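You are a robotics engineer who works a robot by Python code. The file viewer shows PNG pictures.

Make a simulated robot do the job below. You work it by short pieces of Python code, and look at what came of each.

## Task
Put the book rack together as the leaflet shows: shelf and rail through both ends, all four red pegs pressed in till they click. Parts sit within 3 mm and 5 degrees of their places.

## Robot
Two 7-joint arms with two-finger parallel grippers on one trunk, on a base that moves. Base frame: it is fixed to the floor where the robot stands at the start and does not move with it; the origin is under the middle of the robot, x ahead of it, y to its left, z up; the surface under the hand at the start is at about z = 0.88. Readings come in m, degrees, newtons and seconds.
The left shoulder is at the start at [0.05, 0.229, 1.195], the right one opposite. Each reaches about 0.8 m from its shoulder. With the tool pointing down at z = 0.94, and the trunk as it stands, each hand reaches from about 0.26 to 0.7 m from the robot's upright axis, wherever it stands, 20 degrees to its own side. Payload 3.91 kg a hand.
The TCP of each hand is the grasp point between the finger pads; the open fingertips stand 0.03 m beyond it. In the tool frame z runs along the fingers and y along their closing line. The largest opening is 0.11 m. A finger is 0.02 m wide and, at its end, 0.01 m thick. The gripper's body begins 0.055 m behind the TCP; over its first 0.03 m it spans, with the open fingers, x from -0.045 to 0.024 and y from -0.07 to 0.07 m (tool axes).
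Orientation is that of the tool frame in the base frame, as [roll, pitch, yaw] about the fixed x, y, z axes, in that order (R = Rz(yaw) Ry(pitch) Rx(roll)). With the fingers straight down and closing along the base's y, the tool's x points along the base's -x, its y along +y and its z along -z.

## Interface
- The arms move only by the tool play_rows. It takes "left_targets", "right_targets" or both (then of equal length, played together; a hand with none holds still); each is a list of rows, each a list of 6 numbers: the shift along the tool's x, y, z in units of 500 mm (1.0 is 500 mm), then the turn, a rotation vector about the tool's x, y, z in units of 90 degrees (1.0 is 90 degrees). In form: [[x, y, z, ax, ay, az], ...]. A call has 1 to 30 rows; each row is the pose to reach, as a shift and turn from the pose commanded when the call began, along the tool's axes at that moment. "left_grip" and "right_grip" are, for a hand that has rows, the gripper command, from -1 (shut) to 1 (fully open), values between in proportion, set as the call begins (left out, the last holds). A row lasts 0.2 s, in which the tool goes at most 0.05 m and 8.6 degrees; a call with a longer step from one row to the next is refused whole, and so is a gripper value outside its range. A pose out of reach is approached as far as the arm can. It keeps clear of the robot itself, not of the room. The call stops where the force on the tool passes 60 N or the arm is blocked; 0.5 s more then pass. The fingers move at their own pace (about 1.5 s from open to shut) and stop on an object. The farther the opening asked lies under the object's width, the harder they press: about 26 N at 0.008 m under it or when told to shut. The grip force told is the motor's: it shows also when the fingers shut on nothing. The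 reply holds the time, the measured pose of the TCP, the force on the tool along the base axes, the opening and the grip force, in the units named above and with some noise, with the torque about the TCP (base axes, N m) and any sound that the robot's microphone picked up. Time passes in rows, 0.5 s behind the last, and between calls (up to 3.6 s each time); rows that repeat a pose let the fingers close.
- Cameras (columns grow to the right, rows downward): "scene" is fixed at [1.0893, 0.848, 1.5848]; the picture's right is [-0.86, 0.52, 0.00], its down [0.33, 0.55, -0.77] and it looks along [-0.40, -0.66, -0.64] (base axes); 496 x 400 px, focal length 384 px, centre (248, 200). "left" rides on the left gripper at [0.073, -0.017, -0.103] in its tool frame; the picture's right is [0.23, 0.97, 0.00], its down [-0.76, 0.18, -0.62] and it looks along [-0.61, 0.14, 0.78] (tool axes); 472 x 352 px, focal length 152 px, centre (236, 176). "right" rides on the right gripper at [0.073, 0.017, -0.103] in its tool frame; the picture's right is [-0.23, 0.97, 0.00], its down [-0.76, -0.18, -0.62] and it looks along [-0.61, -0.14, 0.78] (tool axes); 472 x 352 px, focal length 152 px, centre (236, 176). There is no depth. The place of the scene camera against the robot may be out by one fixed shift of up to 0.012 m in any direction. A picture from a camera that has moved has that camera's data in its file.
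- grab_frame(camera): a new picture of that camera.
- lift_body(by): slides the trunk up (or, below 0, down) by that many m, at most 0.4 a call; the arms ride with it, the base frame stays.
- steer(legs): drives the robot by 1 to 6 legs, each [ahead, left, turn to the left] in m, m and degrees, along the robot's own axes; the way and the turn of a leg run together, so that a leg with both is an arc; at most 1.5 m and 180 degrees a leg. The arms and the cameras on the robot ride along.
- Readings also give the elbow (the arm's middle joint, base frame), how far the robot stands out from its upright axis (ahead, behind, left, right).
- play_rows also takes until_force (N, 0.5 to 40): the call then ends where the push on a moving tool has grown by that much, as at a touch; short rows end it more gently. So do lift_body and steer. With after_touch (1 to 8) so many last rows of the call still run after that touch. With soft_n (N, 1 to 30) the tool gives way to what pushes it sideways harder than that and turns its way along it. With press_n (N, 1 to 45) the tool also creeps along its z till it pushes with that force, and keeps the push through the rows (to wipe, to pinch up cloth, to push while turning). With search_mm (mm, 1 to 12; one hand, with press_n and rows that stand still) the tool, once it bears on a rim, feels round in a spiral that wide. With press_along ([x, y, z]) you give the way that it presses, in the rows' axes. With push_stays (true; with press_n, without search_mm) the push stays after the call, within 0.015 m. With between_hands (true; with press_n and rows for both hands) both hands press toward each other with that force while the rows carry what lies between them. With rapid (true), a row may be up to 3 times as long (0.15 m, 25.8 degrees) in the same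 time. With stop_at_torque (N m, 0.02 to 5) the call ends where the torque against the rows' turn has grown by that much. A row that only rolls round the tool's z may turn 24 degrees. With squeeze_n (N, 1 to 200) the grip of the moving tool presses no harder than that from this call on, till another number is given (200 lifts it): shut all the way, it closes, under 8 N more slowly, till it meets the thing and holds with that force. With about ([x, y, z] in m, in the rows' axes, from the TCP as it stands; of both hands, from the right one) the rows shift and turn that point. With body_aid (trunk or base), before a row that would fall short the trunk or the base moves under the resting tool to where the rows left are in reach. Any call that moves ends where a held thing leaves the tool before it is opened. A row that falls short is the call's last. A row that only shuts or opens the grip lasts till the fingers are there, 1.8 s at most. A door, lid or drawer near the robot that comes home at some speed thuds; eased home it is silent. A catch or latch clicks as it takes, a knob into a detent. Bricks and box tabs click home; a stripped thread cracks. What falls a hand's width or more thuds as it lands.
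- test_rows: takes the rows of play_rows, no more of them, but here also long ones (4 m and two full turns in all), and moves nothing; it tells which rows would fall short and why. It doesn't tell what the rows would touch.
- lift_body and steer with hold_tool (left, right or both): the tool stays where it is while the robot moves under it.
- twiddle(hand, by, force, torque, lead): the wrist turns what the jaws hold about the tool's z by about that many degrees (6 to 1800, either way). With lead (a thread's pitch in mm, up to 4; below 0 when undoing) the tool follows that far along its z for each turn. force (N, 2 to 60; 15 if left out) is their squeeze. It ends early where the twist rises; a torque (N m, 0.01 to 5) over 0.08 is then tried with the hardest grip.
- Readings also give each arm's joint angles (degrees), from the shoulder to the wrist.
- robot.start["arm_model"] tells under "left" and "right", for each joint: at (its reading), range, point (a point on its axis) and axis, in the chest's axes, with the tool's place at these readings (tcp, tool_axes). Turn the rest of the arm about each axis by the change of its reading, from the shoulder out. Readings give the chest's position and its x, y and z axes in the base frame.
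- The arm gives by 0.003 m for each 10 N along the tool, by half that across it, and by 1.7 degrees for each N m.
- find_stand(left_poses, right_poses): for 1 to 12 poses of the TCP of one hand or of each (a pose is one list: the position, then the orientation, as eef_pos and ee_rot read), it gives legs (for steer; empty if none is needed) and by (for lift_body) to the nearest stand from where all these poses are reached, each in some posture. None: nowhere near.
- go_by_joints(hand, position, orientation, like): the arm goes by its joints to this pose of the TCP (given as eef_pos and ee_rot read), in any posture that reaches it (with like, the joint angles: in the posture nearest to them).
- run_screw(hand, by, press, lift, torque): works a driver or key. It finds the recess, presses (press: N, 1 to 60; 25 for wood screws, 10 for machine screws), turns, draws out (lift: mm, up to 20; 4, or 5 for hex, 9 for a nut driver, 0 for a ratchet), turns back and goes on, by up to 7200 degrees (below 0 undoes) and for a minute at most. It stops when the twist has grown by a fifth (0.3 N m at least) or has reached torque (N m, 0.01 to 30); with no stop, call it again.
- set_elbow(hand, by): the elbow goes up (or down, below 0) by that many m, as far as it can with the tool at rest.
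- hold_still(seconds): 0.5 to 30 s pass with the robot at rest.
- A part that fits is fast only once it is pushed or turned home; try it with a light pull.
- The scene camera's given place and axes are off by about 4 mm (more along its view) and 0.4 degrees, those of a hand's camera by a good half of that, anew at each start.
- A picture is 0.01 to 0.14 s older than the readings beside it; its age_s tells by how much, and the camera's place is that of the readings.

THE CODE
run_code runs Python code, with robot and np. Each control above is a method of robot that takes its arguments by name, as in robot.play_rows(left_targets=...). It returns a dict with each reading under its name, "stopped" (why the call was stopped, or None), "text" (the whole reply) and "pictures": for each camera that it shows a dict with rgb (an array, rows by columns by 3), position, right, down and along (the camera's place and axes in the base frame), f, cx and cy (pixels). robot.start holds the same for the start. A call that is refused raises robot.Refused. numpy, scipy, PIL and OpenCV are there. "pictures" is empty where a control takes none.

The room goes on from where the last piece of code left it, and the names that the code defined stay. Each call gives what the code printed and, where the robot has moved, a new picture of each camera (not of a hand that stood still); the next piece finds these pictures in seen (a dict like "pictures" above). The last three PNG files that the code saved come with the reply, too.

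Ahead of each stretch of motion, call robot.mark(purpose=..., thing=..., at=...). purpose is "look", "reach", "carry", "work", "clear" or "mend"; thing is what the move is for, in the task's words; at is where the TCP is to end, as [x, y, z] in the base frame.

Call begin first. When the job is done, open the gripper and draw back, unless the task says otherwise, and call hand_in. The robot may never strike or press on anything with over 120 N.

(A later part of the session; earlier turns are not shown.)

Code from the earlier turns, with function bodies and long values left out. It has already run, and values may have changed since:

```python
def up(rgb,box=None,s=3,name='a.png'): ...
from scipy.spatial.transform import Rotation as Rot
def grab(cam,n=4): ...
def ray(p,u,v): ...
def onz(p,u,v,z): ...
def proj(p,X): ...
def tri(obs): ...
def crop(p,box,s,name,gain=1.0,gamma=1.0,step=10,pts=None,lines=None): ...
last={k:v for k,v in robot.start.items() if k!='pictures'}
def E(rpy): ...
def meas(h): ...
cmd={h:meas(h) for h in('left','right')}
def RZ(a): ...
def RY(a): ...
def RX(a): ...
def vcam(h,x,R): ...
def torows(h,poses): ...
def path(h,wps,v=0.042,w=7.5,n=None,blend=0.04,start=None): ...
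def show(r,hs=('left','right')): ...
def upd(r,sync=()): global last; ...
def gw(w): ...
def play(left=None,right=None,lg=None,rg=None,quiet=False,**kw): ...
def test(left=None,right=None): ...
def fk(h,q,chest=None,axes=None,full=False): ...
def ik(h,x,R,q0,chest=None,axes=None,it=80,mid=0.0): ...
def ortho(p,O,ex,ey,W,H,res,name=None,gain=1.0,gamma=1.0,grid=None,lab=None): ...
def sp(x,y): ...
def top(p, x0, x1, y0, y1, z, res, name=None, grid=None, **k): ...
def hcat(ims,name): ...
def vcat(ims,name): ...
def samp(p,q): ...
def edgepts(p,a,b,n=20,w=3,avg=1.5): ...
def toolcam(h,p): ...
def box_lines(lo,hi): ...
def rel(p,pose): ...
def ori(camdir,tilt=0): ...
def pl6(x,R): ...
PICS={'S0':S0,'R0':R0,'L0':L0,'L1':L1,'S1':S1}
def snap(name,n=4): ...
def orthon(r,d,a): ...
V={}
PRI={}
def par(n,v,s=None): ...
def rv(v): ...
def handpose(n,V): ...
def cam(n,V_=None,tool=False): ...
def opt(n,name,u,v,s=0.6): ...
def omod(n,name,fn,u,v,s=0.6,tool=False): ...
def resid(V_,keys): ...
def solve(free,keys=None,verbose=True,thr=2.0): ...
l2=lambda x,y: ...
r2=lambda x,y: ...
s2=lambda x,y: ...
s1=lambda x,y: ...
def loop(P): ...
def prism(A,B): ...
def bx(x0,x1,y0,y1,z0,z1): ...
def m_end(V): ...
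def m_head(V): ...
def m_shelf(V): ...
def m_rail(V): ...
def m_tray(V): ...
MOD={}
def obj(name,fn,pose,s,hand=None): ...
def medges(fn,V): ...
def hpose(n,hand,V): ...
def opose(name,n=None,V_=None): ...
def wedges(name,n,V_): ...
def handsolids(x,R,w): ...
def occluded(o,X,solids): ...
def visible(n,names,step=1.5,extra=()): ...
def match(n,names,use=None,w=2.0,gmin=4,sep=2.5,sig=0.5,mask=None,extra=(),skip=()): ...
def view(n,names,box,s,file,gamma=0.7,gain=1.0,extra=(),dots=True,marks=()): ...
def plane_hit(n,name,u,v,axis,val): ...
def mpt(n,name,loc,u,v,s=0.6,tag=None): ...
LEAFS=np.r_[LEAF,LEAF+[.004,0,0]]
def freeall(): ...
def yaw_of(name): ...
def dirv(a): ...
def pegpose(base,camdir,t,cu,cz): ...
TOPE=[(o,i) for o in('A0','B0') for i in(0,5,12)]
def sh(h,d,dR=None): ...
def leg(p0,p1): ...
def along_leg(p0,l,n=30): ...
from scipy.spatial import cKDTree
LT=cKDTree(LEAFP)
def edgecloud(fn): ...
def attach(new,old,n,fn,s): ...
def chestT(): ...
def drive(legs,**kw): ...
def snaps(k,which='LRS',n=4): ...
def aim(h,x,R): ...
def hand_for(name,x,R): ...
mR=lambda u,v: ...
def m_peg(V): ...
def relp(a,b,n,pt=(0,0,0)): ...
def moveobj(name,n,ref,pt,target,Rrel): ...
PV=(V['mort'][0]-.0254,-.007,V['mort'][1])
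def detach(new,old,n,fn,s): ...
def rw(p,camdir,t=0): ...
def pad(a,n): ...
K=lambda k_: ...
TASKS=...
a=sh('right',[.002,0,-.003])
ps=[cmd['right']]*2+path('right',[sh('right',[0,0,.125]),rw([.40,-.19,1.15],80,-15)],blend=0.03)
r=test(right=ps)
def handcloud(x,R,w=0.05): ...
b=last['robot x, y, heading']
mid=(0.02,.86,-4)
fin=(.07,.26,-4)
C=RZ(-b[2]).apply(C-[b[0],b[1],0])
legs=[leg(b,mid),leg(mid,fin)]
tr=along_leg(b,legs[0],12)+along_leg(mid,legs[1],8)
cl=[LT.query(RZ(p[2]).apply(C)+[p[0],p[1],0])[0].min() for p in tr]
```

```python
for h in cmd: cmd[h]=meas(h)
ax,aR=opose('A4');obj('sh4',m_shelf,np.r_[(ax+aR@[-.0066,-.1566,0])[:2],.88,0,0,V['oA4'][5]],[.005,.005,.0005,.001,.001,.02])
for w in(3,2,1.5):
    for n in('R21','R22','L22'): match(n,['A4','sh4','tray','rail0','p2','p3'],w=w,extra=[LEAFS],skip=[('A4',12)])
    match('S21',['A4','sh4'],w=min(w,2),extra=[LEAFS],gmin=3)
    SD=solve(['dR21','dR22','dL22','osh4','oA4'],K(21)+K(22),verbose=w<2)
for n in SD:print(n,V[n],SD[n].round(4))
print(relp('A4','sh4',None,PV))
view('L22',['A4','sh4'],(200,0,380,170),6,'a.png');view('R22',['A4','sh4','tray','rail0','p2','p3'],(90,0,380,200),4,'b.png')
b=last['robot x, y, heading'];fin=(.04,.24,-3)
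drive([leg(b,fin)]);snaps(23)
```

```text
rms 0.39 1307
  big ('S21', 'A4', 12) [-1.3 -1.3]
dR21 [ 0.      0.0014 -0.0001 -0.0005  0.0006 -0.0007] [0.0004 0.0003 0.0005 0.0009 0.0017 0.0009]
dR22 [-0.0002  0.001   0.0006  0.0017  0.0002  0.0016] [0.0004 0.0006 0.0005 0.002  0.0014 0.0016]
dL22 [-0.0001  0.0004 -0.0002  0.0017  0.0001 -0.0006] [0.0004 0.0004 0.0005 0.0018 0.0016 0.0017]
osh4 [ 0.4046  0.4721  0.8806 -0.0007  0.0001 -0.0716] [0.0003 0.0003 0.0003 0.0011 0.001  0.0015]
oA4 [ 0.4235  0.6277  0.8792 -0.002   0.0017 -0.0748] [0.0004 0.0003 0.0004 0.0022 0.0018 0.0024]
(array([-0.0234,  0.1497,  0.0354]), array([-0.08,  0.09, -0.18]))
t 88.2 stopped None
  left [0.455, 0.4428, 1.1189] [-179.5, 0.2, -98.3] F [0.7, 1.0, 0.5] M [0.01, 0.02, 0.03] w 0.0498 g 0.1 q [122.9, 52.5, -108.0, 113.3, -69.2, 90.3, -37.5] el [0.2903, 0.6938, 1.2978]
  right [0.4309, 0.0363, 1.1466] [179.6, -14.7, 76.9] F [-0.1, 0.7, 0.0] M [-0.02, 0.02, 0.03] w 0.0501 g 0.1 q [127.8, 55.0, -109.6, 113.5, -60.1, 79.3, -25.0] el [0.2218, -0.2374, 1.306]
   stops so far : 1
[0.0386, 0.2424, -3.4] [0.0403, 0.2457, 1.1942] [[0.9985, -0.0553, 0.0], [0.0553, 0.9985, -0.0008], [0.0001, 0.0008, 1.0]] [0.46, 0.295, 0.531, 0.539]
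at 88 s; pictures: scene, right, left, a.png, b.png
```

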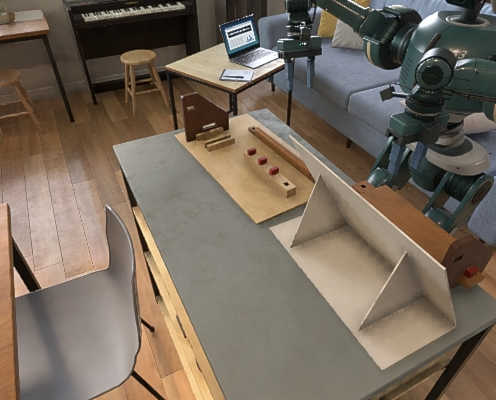

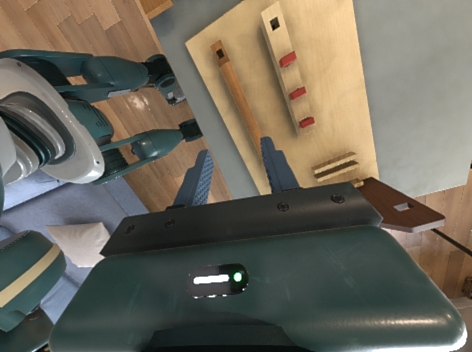

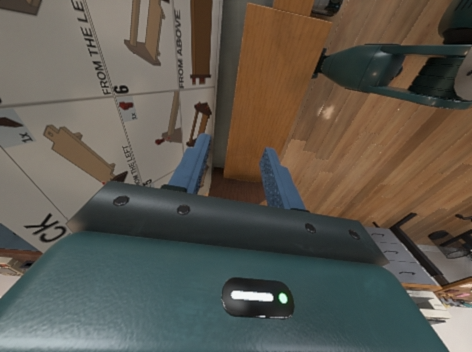

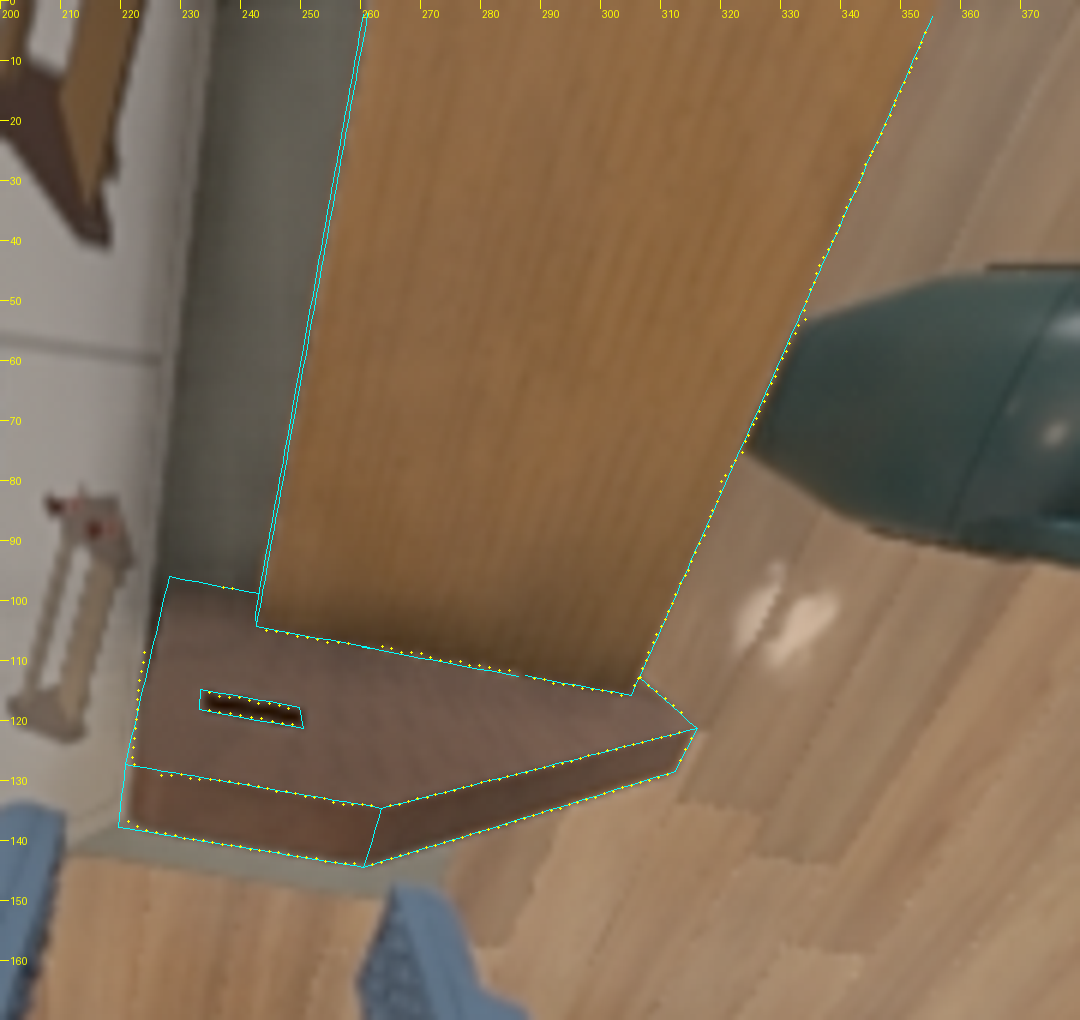

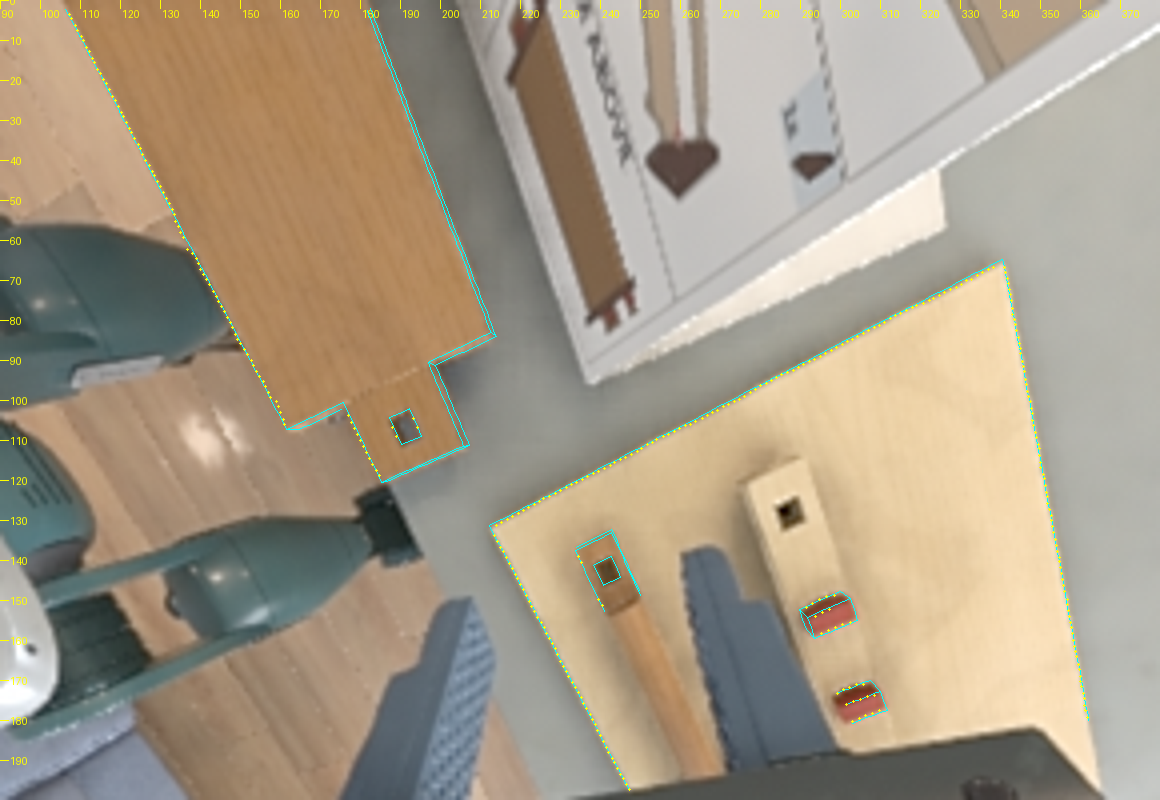

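```python
def objcloud(name,n=None,pose=None):
    x,R=opose(name,n) if pose is None else pose
    e=medges(MOD[name][0],V)[0];C=np.concatenate([a+np.linspace(0,1,max(2,int(np.linalg.norm(b-a)/.005)))[:,None]*(b-a) for a,b in e])
    if MOD[name][0] is m_rail: C=np.r_[C,[(a,y,z) for y in np.arange(-.15,.151,.005) for a,z in((-.012,-.007),(.012,-.007),(-.012,.01),(.012,.01),(0,.02))]]
    return C@R.T+x
def held(name,x,R):
    z=V['o'+name];R=R.as_matrix();return objcloud(name,pose=(x+R@z[:3],R@rv(z[3:])))
def clear(left=None,right=None,objs=(),hl=None,hr=None):
    n=max(len(left or [0]),len(right or [0]));left=pad(left or [cmd['left']],n);right=pad(right or [cmd['right']],n)
    T={o:cKDTree(objcloud(o)) for o in objs};T['leaflet']=LT;res={}
    q={h:last[h+'_joint angles'] for h in cmd}
    for i in range(n):
        C={}
        for h,ps,hn in(('left',left,hl),('right',right,hr)):
            C[h]=handcloud(*ps[i],w=last[h+'_width'])
            q[h],e=ik(h,*ps[i],q[h]);pts=fk(h,q[h],full=True)[2];arm=pts[3]+np.linspace(0,1,15)[:,None]*(pts[5]-pts[3])
            for o,t in T.items():
                res.setdefault((h,o),[]).append(min(t.query(C[h])[0].min(),t.query(arm)[0].min()-.045))
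                if hn: res.setdefault((hn,o),[]).append(t.query(held(hn,*ps[i]))[0].min())
            if hn:C[h]=np.r_[C[h],held(hn,*ps[i])]
        res.setdefault('hands',[]).append(cKDTree(C['left']).query(C['right'])[0].min())
    print({k:(round(float(min(v)),3),int(np.argmin(v))) for k,v in res.items() if min(v)<0.08})
def go(left=None,right=None,**k):
    n=max(len(left or []),len(right or []))
    r=test(left=left and pad(left,n),right=right and pad(right,n))
    if 'every row' not in r['text']: raise RuntimeError('not in reach')
    return play(left=left,right=right,**k)
g2=pegpose([.561,.1142,.9166],271,0,.0045,.003)
pl=path('left',[([.475,.20,1.08],ori(267)),aim('left',g2[0]+[0,0,.035],g2[1])])
pr=path('right',[([.445,-.10,1.03],ori(90.8,-48))])
clear(pl,pr,objs=['A4','sh4','B0','rail0'])
robot.mark(purpose='reach',thing='second red peg and rail',at=g2[0].tolist())
go(left=pl,right=pr);snaps(24)
TR=['tray','rail0','p2','p3','p4','B0','sh4','A4']
for w in(3,2,1.5):
    for n in('L24','R24'): match(n,TR,w=w,extra=[LEAFS],skip=TOPE)
    solve(['dL24','dR24'],K(24),verbose=w<2)
print(V['dL24'],V['dR24'])
view('L24',TR,(100,0,400,220),4,'a.png');view('R24',TR,(100,0,400,220),4,'b.png')
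```

```text
{('left', 'rail0'): (0.075, 11), ('left', 'leaflet'): (0.07, 7)}
every row is in reach
t 91.1 stopped None
  left [0.5573, 0.1079, 0.9853] [179.7, 0.0, -89.2] F [0.6, -0.7, 0.2] M [-0.01, 0.0, -0.04] w 0.0498 g 0.0 q [95.8, -15.6, -108.8, 42.8, -70.7, 80.8, -30.1] el [0.3913, 0.3512, 1.2184]
  right [0.4451, -0.1015, 1.0298] [179.7, -48.2, 91.1] F [1.4, 0.0, 0.7] M [0.02, 0.04, 0.02] w 0.0501 g 0.0 q [101.9, 76.1, -111.1, 92.6, -38.4, 74.8, -89.6] el [0.1531, -0.2873, 1.2058]
   left joints allow a turn about the tool's z of : [140.0, -210.0]
   right joints allow a turn about the tool's z of : [270.0, -80.0]
   stops so far : 1
rms 0.4 878
  big ('R24', 'p4', 5) [0.6 0.8 0.9]
  big ('R24', 'p4', 7) [ 1.2 -1.2 -1.1]
[-0.     -0.0001 -0.0004  0.0018 -0.003   0.0008] [-0.0004  0.0003  0.0003  0.0007 -0.0008 -0.0016]
at 91 s; pictures: scene, right, left, a.png, b.png
```

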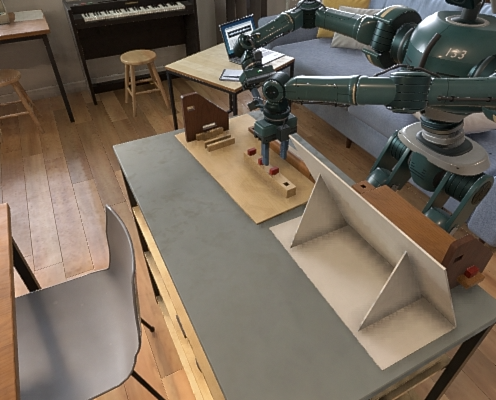

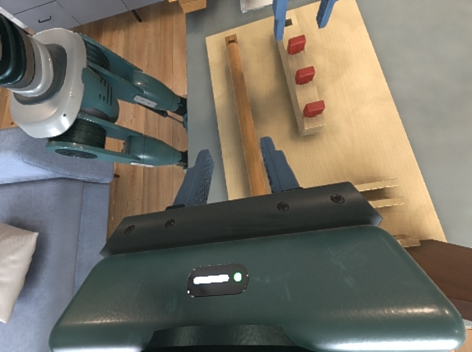

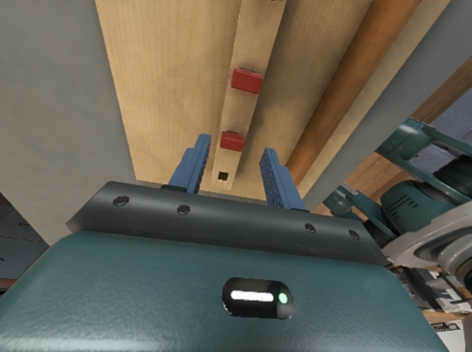

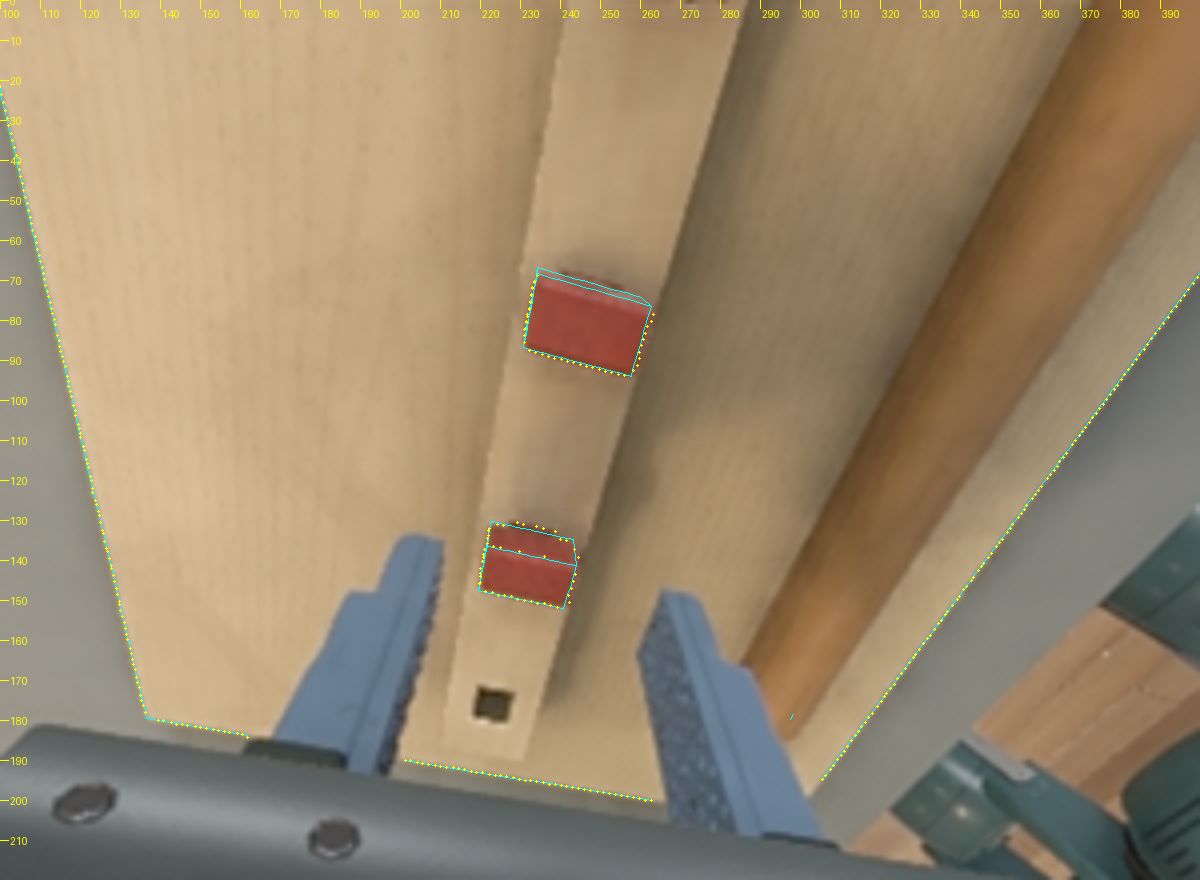

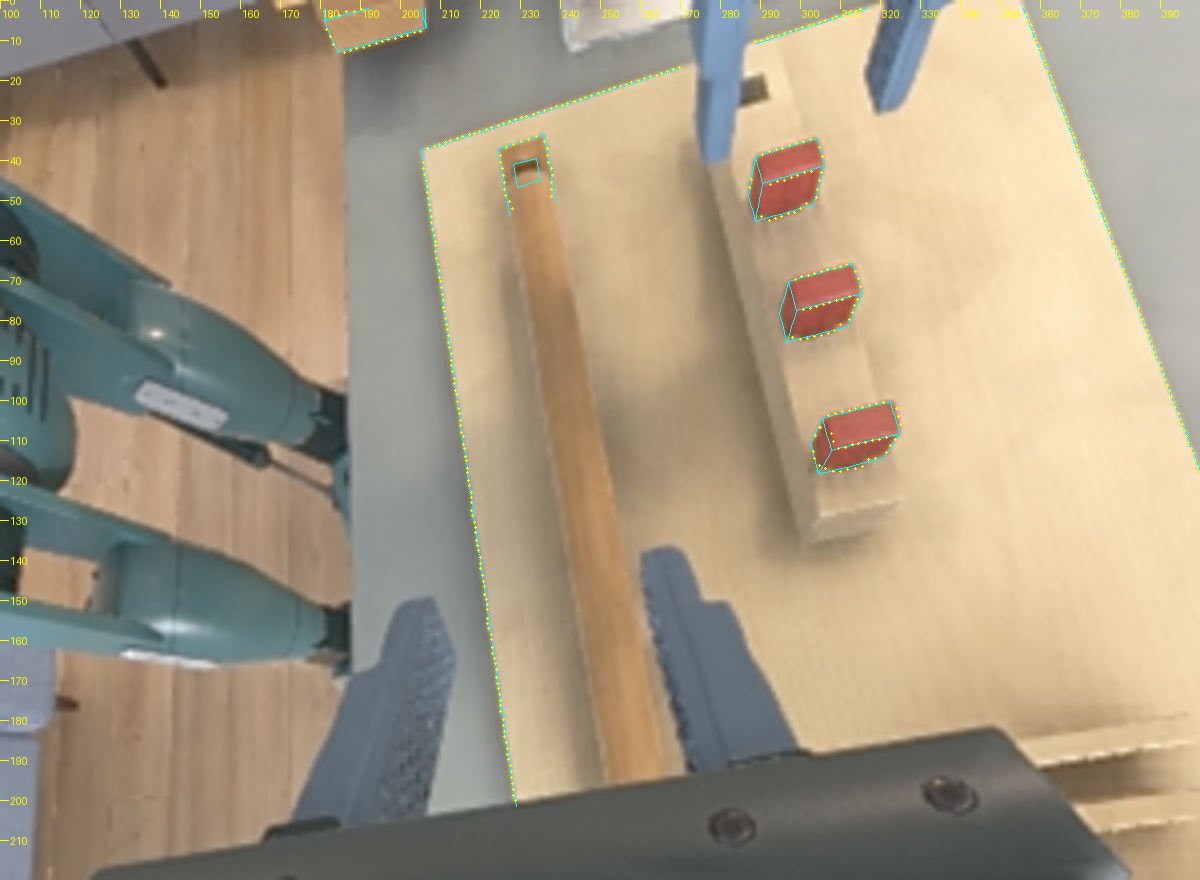

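```python
def corr(n,x,R):
    h=PICS[n]['h'];hx,hR=handpose(n,V);cx,cR=PICS[n]['cmd'];return (cx+np.asarray(x)-hx,R*Rot.from_matrix(hR).inv()*cR)
play(left=path('left',[corr('L24',*g2)],n=4),quiet=True);print(meas('left')[0]-g2[0])
d=g2[0]-meas('left')[0]
play(left=[sh('left',d*0.8)]*3,lg=0);snaps(25,'LR')
V['dR25'][:]=V['dR24']
for w in(2,1.5):
    for n in('L25','R25'): match(n,TR,use=['tray','rail0','p3','p4'],w=w,extra=[LEAFS],skip=TOPE)
    solve(['dL25','dR25'],K(25),verbose=False)
attach('q2','p2','L25',m_peg,[.001,.001,.001,.02,.02,.02])
hcat([view('L25',['q2'],(200,110,280,190),9,'a.png'),view('R25',['q2'],(260,10,340,90),9,'a.png')],'a.png')
# rail cross-section from earlier pictures
rx,rR=opose('rail0')
hcat([ortho(cam(n),rx+rR@[.025,.1496,.035],-rR[:,0],-rR[:,2],.05,.05,.0001,grid=.01,lab=(.025,-1,.035,-1),gamma=.7) for n in('L3','L4','R21')],'b.png')
```

```text
[0.0016 0.0013 0.0009]
t 93.2 stopped None
  left [0.5603, 0.1099, 0.9499] [-179.9, -0.3, -88.8] F [-0.4, -0.6, -0.7] M [0.01, 0.01, -0.03] w 0.0251 g 26.3 q [92.1, -15.9, -110.5, 41.5, -72.6, 77.5, -30.6] el [0.3883, 0.3505, 1.1974]
   left_mean force : [0.27, -0.04, 0.11]
   right_mean force : [-0.2, 0.0, 0.15]
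   left joints allow a turn about the tool's z of : [140.0, -210.0]
   stops so far : 1
q2 [-0.0043  0.0008  0.0332 -2.2329  2.2095 -0.0067]
at 93 s; pictures: scene, left, a.png, b.png
```

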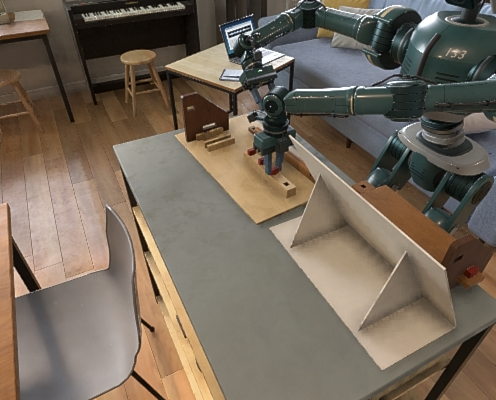

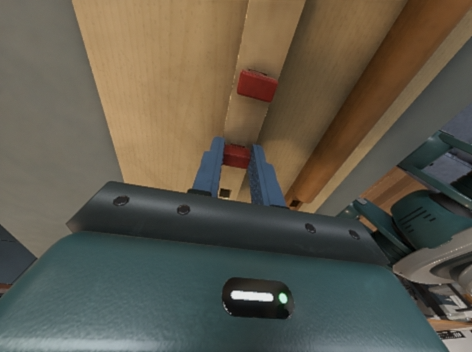

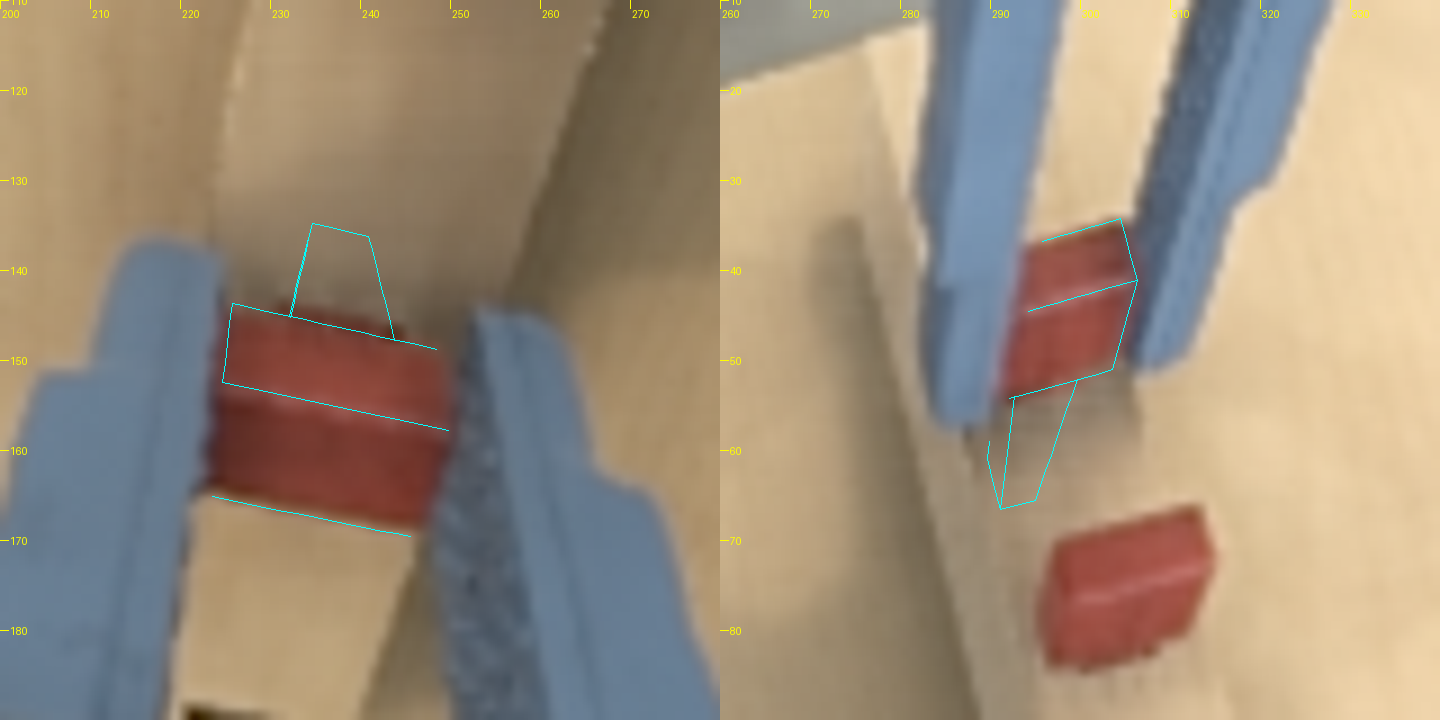

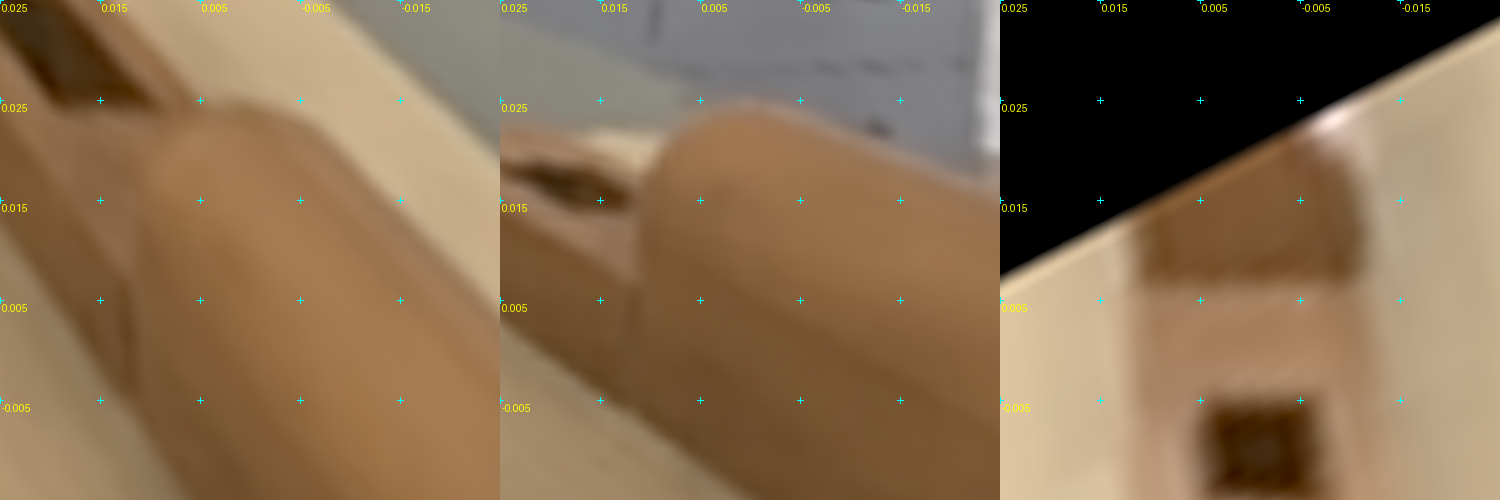

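```python
ax,aR=opose('A4');ay=yaw_of('A4');aR0=RZ(ay).as_matrix()
MX,MZ=V['mort'][4],V['mort'][5]
tP=hand_for('q2',ax+aR0@[MX,.007+.008+.035,MZ+.007+.045],RZ(ay+180).as_matrix());print(tP[0])
pl=path('left',[sh('left',[0,0,.065]),([.475,.20,1.09],ori(305)),([.455,.45,1.14],ori(20)),([.475,.655,1.14],ori(75)),aim('left',*tP)],w=8.4,v=0.045,blend=0.025)
ry=yaw_of('rail0');Rg=ori(90+ry,-45);gR=(rx+rR@[0,.064,.002]-Rg.apply([0,0,.03]),Rg);print(gR[0])
pr=[cmd['right']]*7+path('right',[corr('R25',gR[0]+[0,-.01,.04],gR[1])],v=0.03)
print(len(pl));clear(pl,pr,objs=['A4','sh4','B0','p3'],hl='q2')
robot.mark(purpose='reach',thing='rail, while the second peg goes to the first end',at=gR[0].tolist())
go(left=pl,right=pr);snaps(26)
for w in(3,2,1.5):
    match('R26',TR,use=['tray','rail0','p3','p4','sh4'],w=w,extra=[LEAFS],skip=TOPE);match('L26',['A4','sh4','q2'],use=['A4','sh4'],w=w,skip=[('A4',12)])
    solve(['dL26','dR26'],K(26),verbose=w<2)
print(V['dL26'],V['dR26'],handpose('R26',V)[0]-gR[0])
view('L26',['A4','sh4','q2'],(100,60,330,220),6,'a.png');view('R26',TR,(100,0,400,220),4,'b.png')
```

```text
[0.4818 0.6776 1.0836]
[0.4568 0.0557 0.918 ]
25
{('left', 'A4'): (0.036, 23), ('q2', 'A4'): (0.028, 22), ('left', 'p3'): (0.038, 0), ('q2', 'p3'): (0.048, 0), ('left', 'leaflet'): (0.069, 4), ('right', 'p3'): (0.052, 14)}
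every row is in reach
t 98.7 stopped None
  left [0.4864, 0.6773, 1.0827] [-179.8, 0.1, 86.0] F [-0.4, 0.4, -0.2] M [0.01, 0.02, -0.01] w 0.0251 g 26.4 q [129.8, 75.5, -123.7, 94.9, -80.2, 94.4, 106.1] el [0.1999, 0.763, 1.2463]
  right [0.4564, 0.0445, 0.959] [-179.6, -44.8, 90.6] F [0.1, -0.3, 1.0] M [-0.04, 0.03, 0.03] w 0.0501 g 0.1 q [95.1, 60.1, -115.5, 103.9, -45.1, 47.6, -76.7] el [0.2346, -0.2582, 1.2015]
   left joints allow a turn about the tool's z of : [270.0, -60.0]
   right joints allow a turn about the tool's z of : [270.0, -100.0]
   stops so far : 1
rms 0.38 685
[-0.0001  0.0003 -0.0001 -0.0001  0.0011  0.0012] [-0.0001  0.0006 -0.0003  0.0015 -0.0019 -0.0039] [-0.0004 -0.0106  0.0407]
at 99 s; pictures: scene, right, left, a.png, b.png
```

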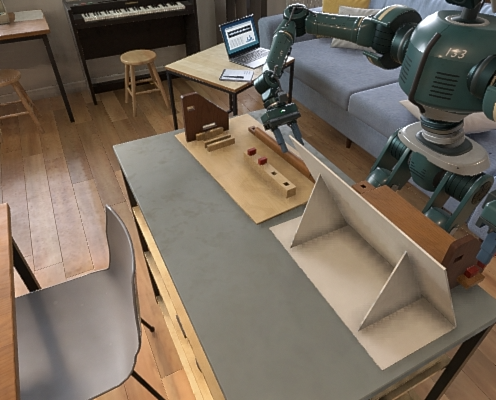

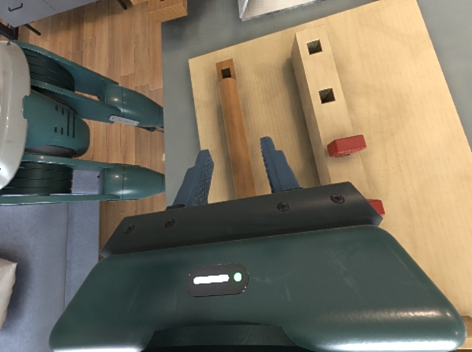

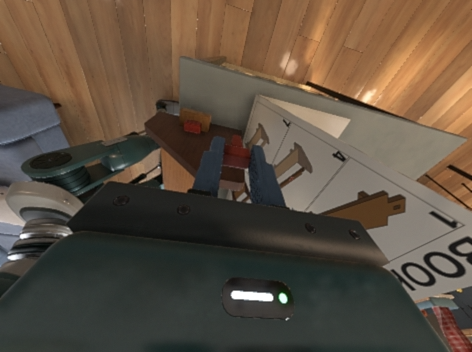

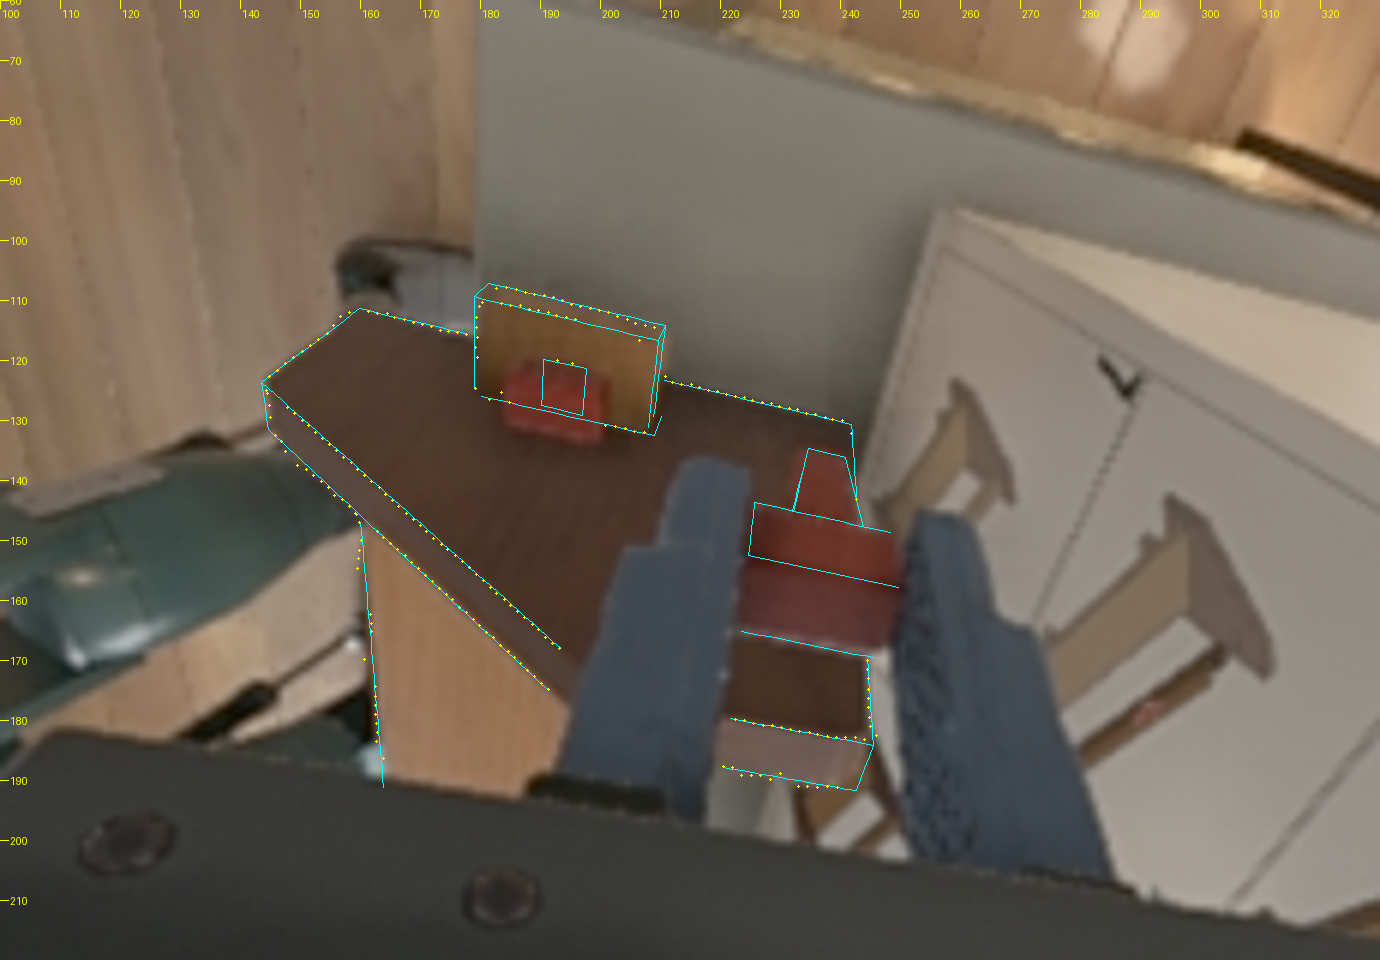

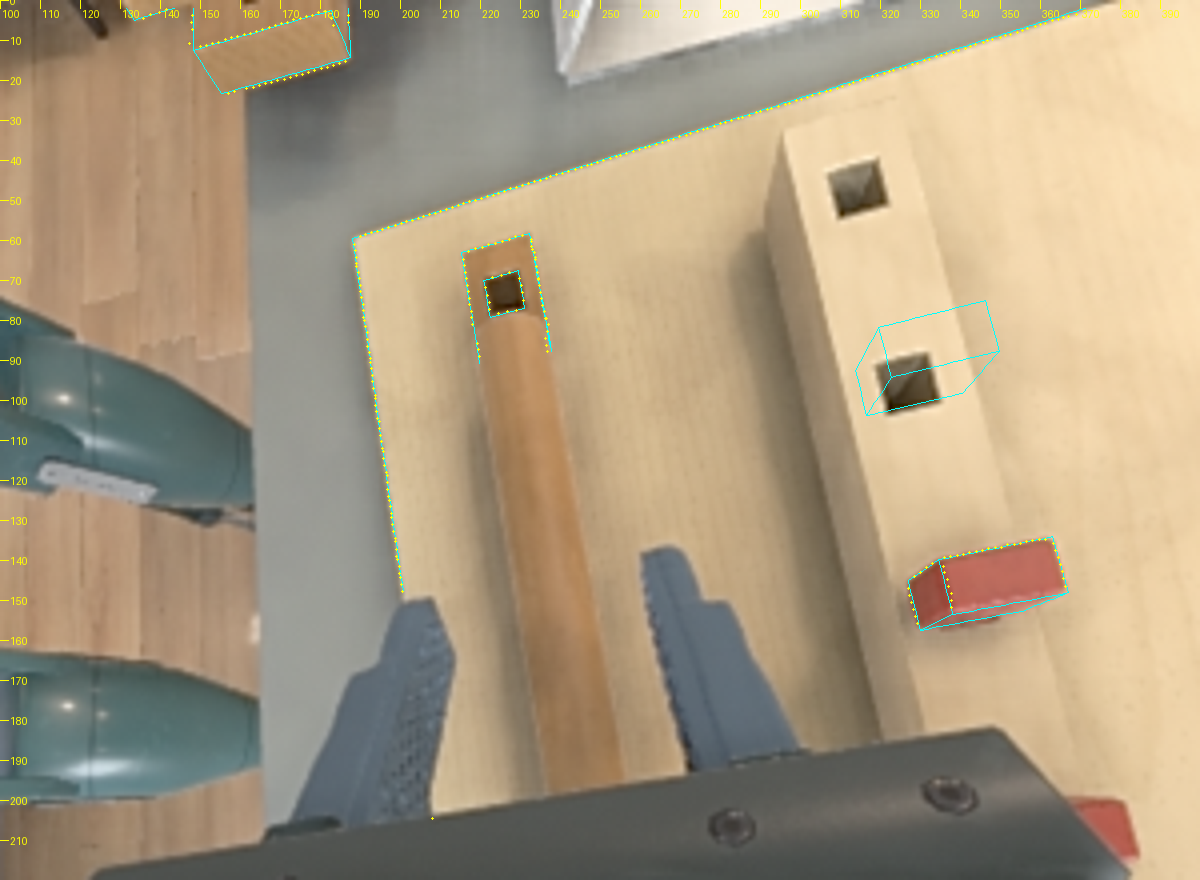

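```python
play(right=path('right',[corr('R26',gR[0]+[0,0,.0005],gR[1])],n=4));print(meas('right')[0]-gR[0])
d=gR[0]-meas('right')[0];d[1:]=0
play(right=[sh('right',d*0.8)]*3,rg=0);snaps(27,'R')
TR=['tray','rail0','p3','p4','B0','sh4','A4']
for w in(2,1.5):
    match('R27',TR,use=['tray','p3','sh4'],w=w,extra=[LEAFS],skip=TOPE)
    solve(['dR27'],K(27),verbose=False)
attach('r1','rail0','R27',m_rail,[.001,.001,.001,.01,.01,.01])
view('R27',['r1','tray','p3','sh4'],(130,0,400,220),4,'b.png')
```

```text
t 99.9 stopped None
  right [0.4559, 0.057, 0.9194] [-179.8, -45.0, 90.6] F [-0.2, -0.7, 0.6] M [-0.01, -0.01, -0.01] w 0.0501 g 0.1 q [90.7, 56.8, -117.4, 101.8, -44.5, 42.5, -80.1] el [0.2483, -0.2461, 1.1866]
   right joints allow a turn about the tool's z of : [270.0, -100.0]
   stops so far : 1
[-0.0009  0.0013  0.0014]
t 101.1 stopped None
  right [0.4558, 0.055, 0.9184] [-179.9, -44.9, 90.7] F [0.5, -1.0, 0.4] M [0.0, -0.02, 0.01] w 0.0237 g 26.6 q [90.6, 56.7, -117.3, 101.6, -44.5, 42.6, -80.3] el [0.2483, -0.2461, 1.1866]
   left_mean force : [-0.35, 0.26, 0.69]
   right_mean force : [0.93, -0.26, 0.15]
   right joints allow a turn about the tool's z of : [270.0, -100.0]
   stops so far : 1
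r1 [-0.0473  0.0003 -0.0139  1.7597  1.7683  0.7447]
at 101 s; pictures: scene, right, b.png
```

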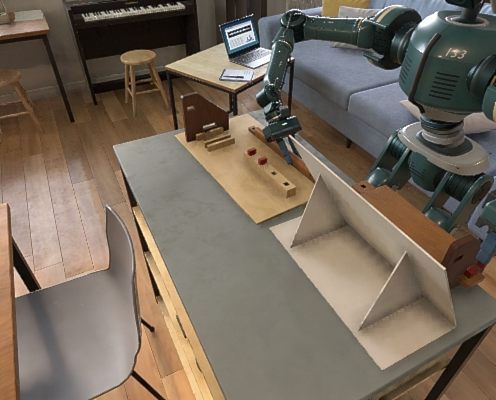

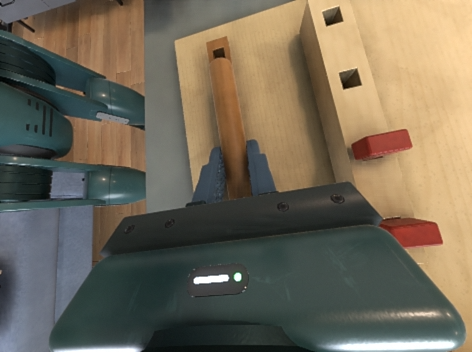

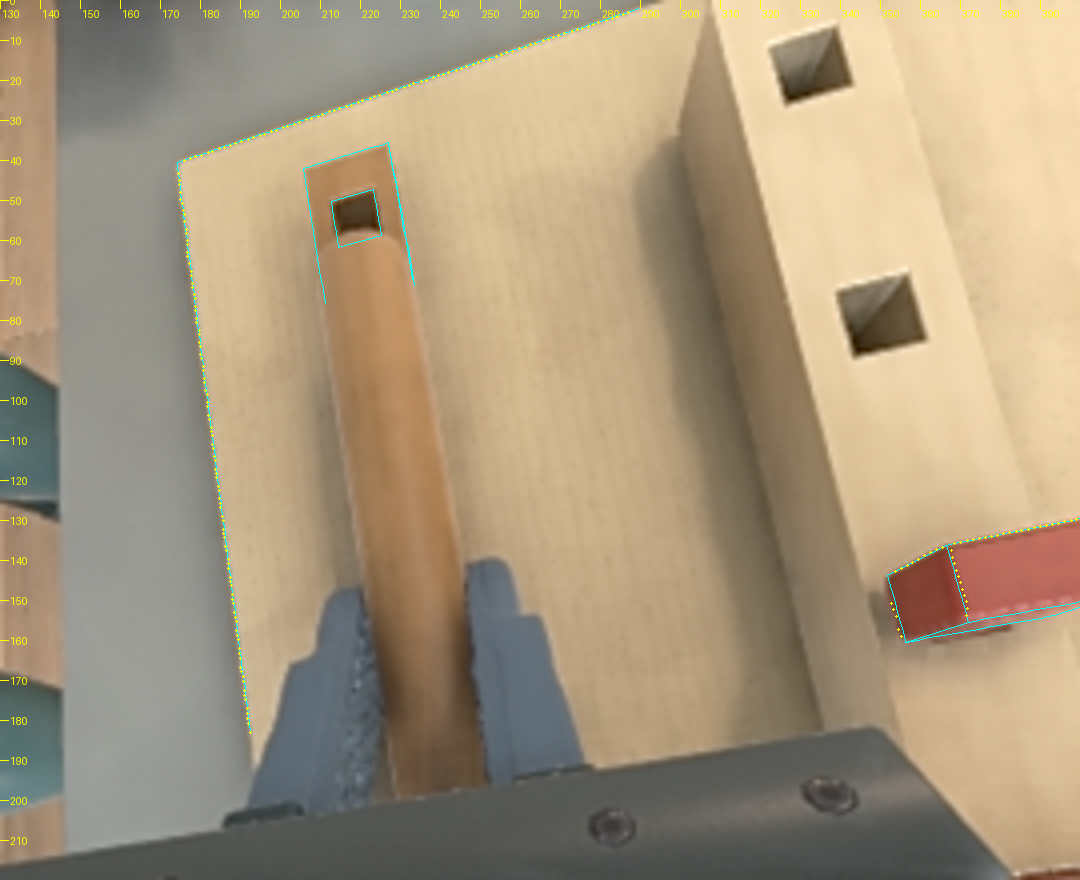

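```python
def m_rail(V):
    D,T,tw,tl=V['rail'];L=V['len'][0];hy,hw,hl=V['hole'];e=[]
    for s in(1,-1):
        A=[(a*tw/2,s*(L/2+tl),b*T/2) for a,b in((-1,-1),(1,-1),(1,1),(-1,1))];e+=loop(A)+[(p,(p[0],s*L/2 if p[2]>0 else 0,p[2])) for p in A]
        y=s*(L/2+hy);e+=loop([(-hw/2,y-hl/2,T/2),(hw/2,y-hl/2,T/2),(hw/2,y+hl/2,T/2),(-hw/2,y+hl/2,T/2)])
    sec=[(-tw/2,-T/2),(tw/2,-T/2)]+[(tw/2*np.cos(a),.012+tw/2*np.sin(a)) for a in np.linspace(0,np.pi,7)]
    return e,[bx(-tw/2,tw/2,-L/2-tl,L/2+tl,-T/2,T/2)[1],[(c,s*L/2,d) for s in(1,-1) for c,d in sec]]
MOD['rail0']=(m_rail,None);V['orail0'][4]=0;PRI['orail0'][1][4]=.002
attach('r1','rail0','R27',m_rail,[.0007,.0007,.0007,.004,.004,.004])
RT=V['len'][0]/2+V['rail'][3];print(RT)
a=moveobj('r1','R27',(ax,aR0),(0,RT,0),(MX,-.007-.014,MZ),RZ(0));b_=moveobj('r1','R27',(ax,aR0),(0,RT,0),(MX,.036,MZ),RZ(0))
pr=path('right',[sh('right',[0,.01,.085]),(a[0]+[-.012,-.2,0],a[1]),a],blend=0.04)
test(right=pr+[b_])
clear(None,pr+[b_],objs=['sh4','p3'],hl='q2',hr='r1')
robot.mark(purpose='carry',thing='rail into the first end',at=[float(v) for v in b_[0]])
go(right=pr);snaps(28,n=6)
view('R28',['r1','A4','sh4'],(100,0,300,130),8,'a.png');view('S28',['r1','A4','sh4'],(320,120,496,300),6,'b.png',extra=[LEAFS])
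```

```text
r1 [-0.0473  0.0003 -0.0139  1.7608  1.7586  0.73  ]
0.19068984505387854
every row is in reach
{('right', 'sh4'): (0.068, 9), ('r1', 'sh4'): (0.06, 5), ('right', 'p3'): (0.05, 0), ('r1', 'p3'): (0.08, 0), ('right', 'leaflet'): (0.04, 10), ('r1', 'leaflet'): (0.062, 4), 'hands': (0.02, 14)}
every row is in reach
t 104.3 stopped None
  right [0.4684, 0.4541, 1.0231] [-179.8, -44.8, 85.7] F [0.7, -0.1, -0.9] M [0.07, 0.01, 0.03] w 0.0237 g 26.2 q [106.9, -7.8, -116.7, 80.7, -48.6, 22.2, -23.6] el [0.3753, 0.0543, 1.2756]
   right joints allow a turn about the tool's z of : [200.0, -160.0]
   stops so far : 1
at 104 s; pictures: scene, right, a.png, b.png
```

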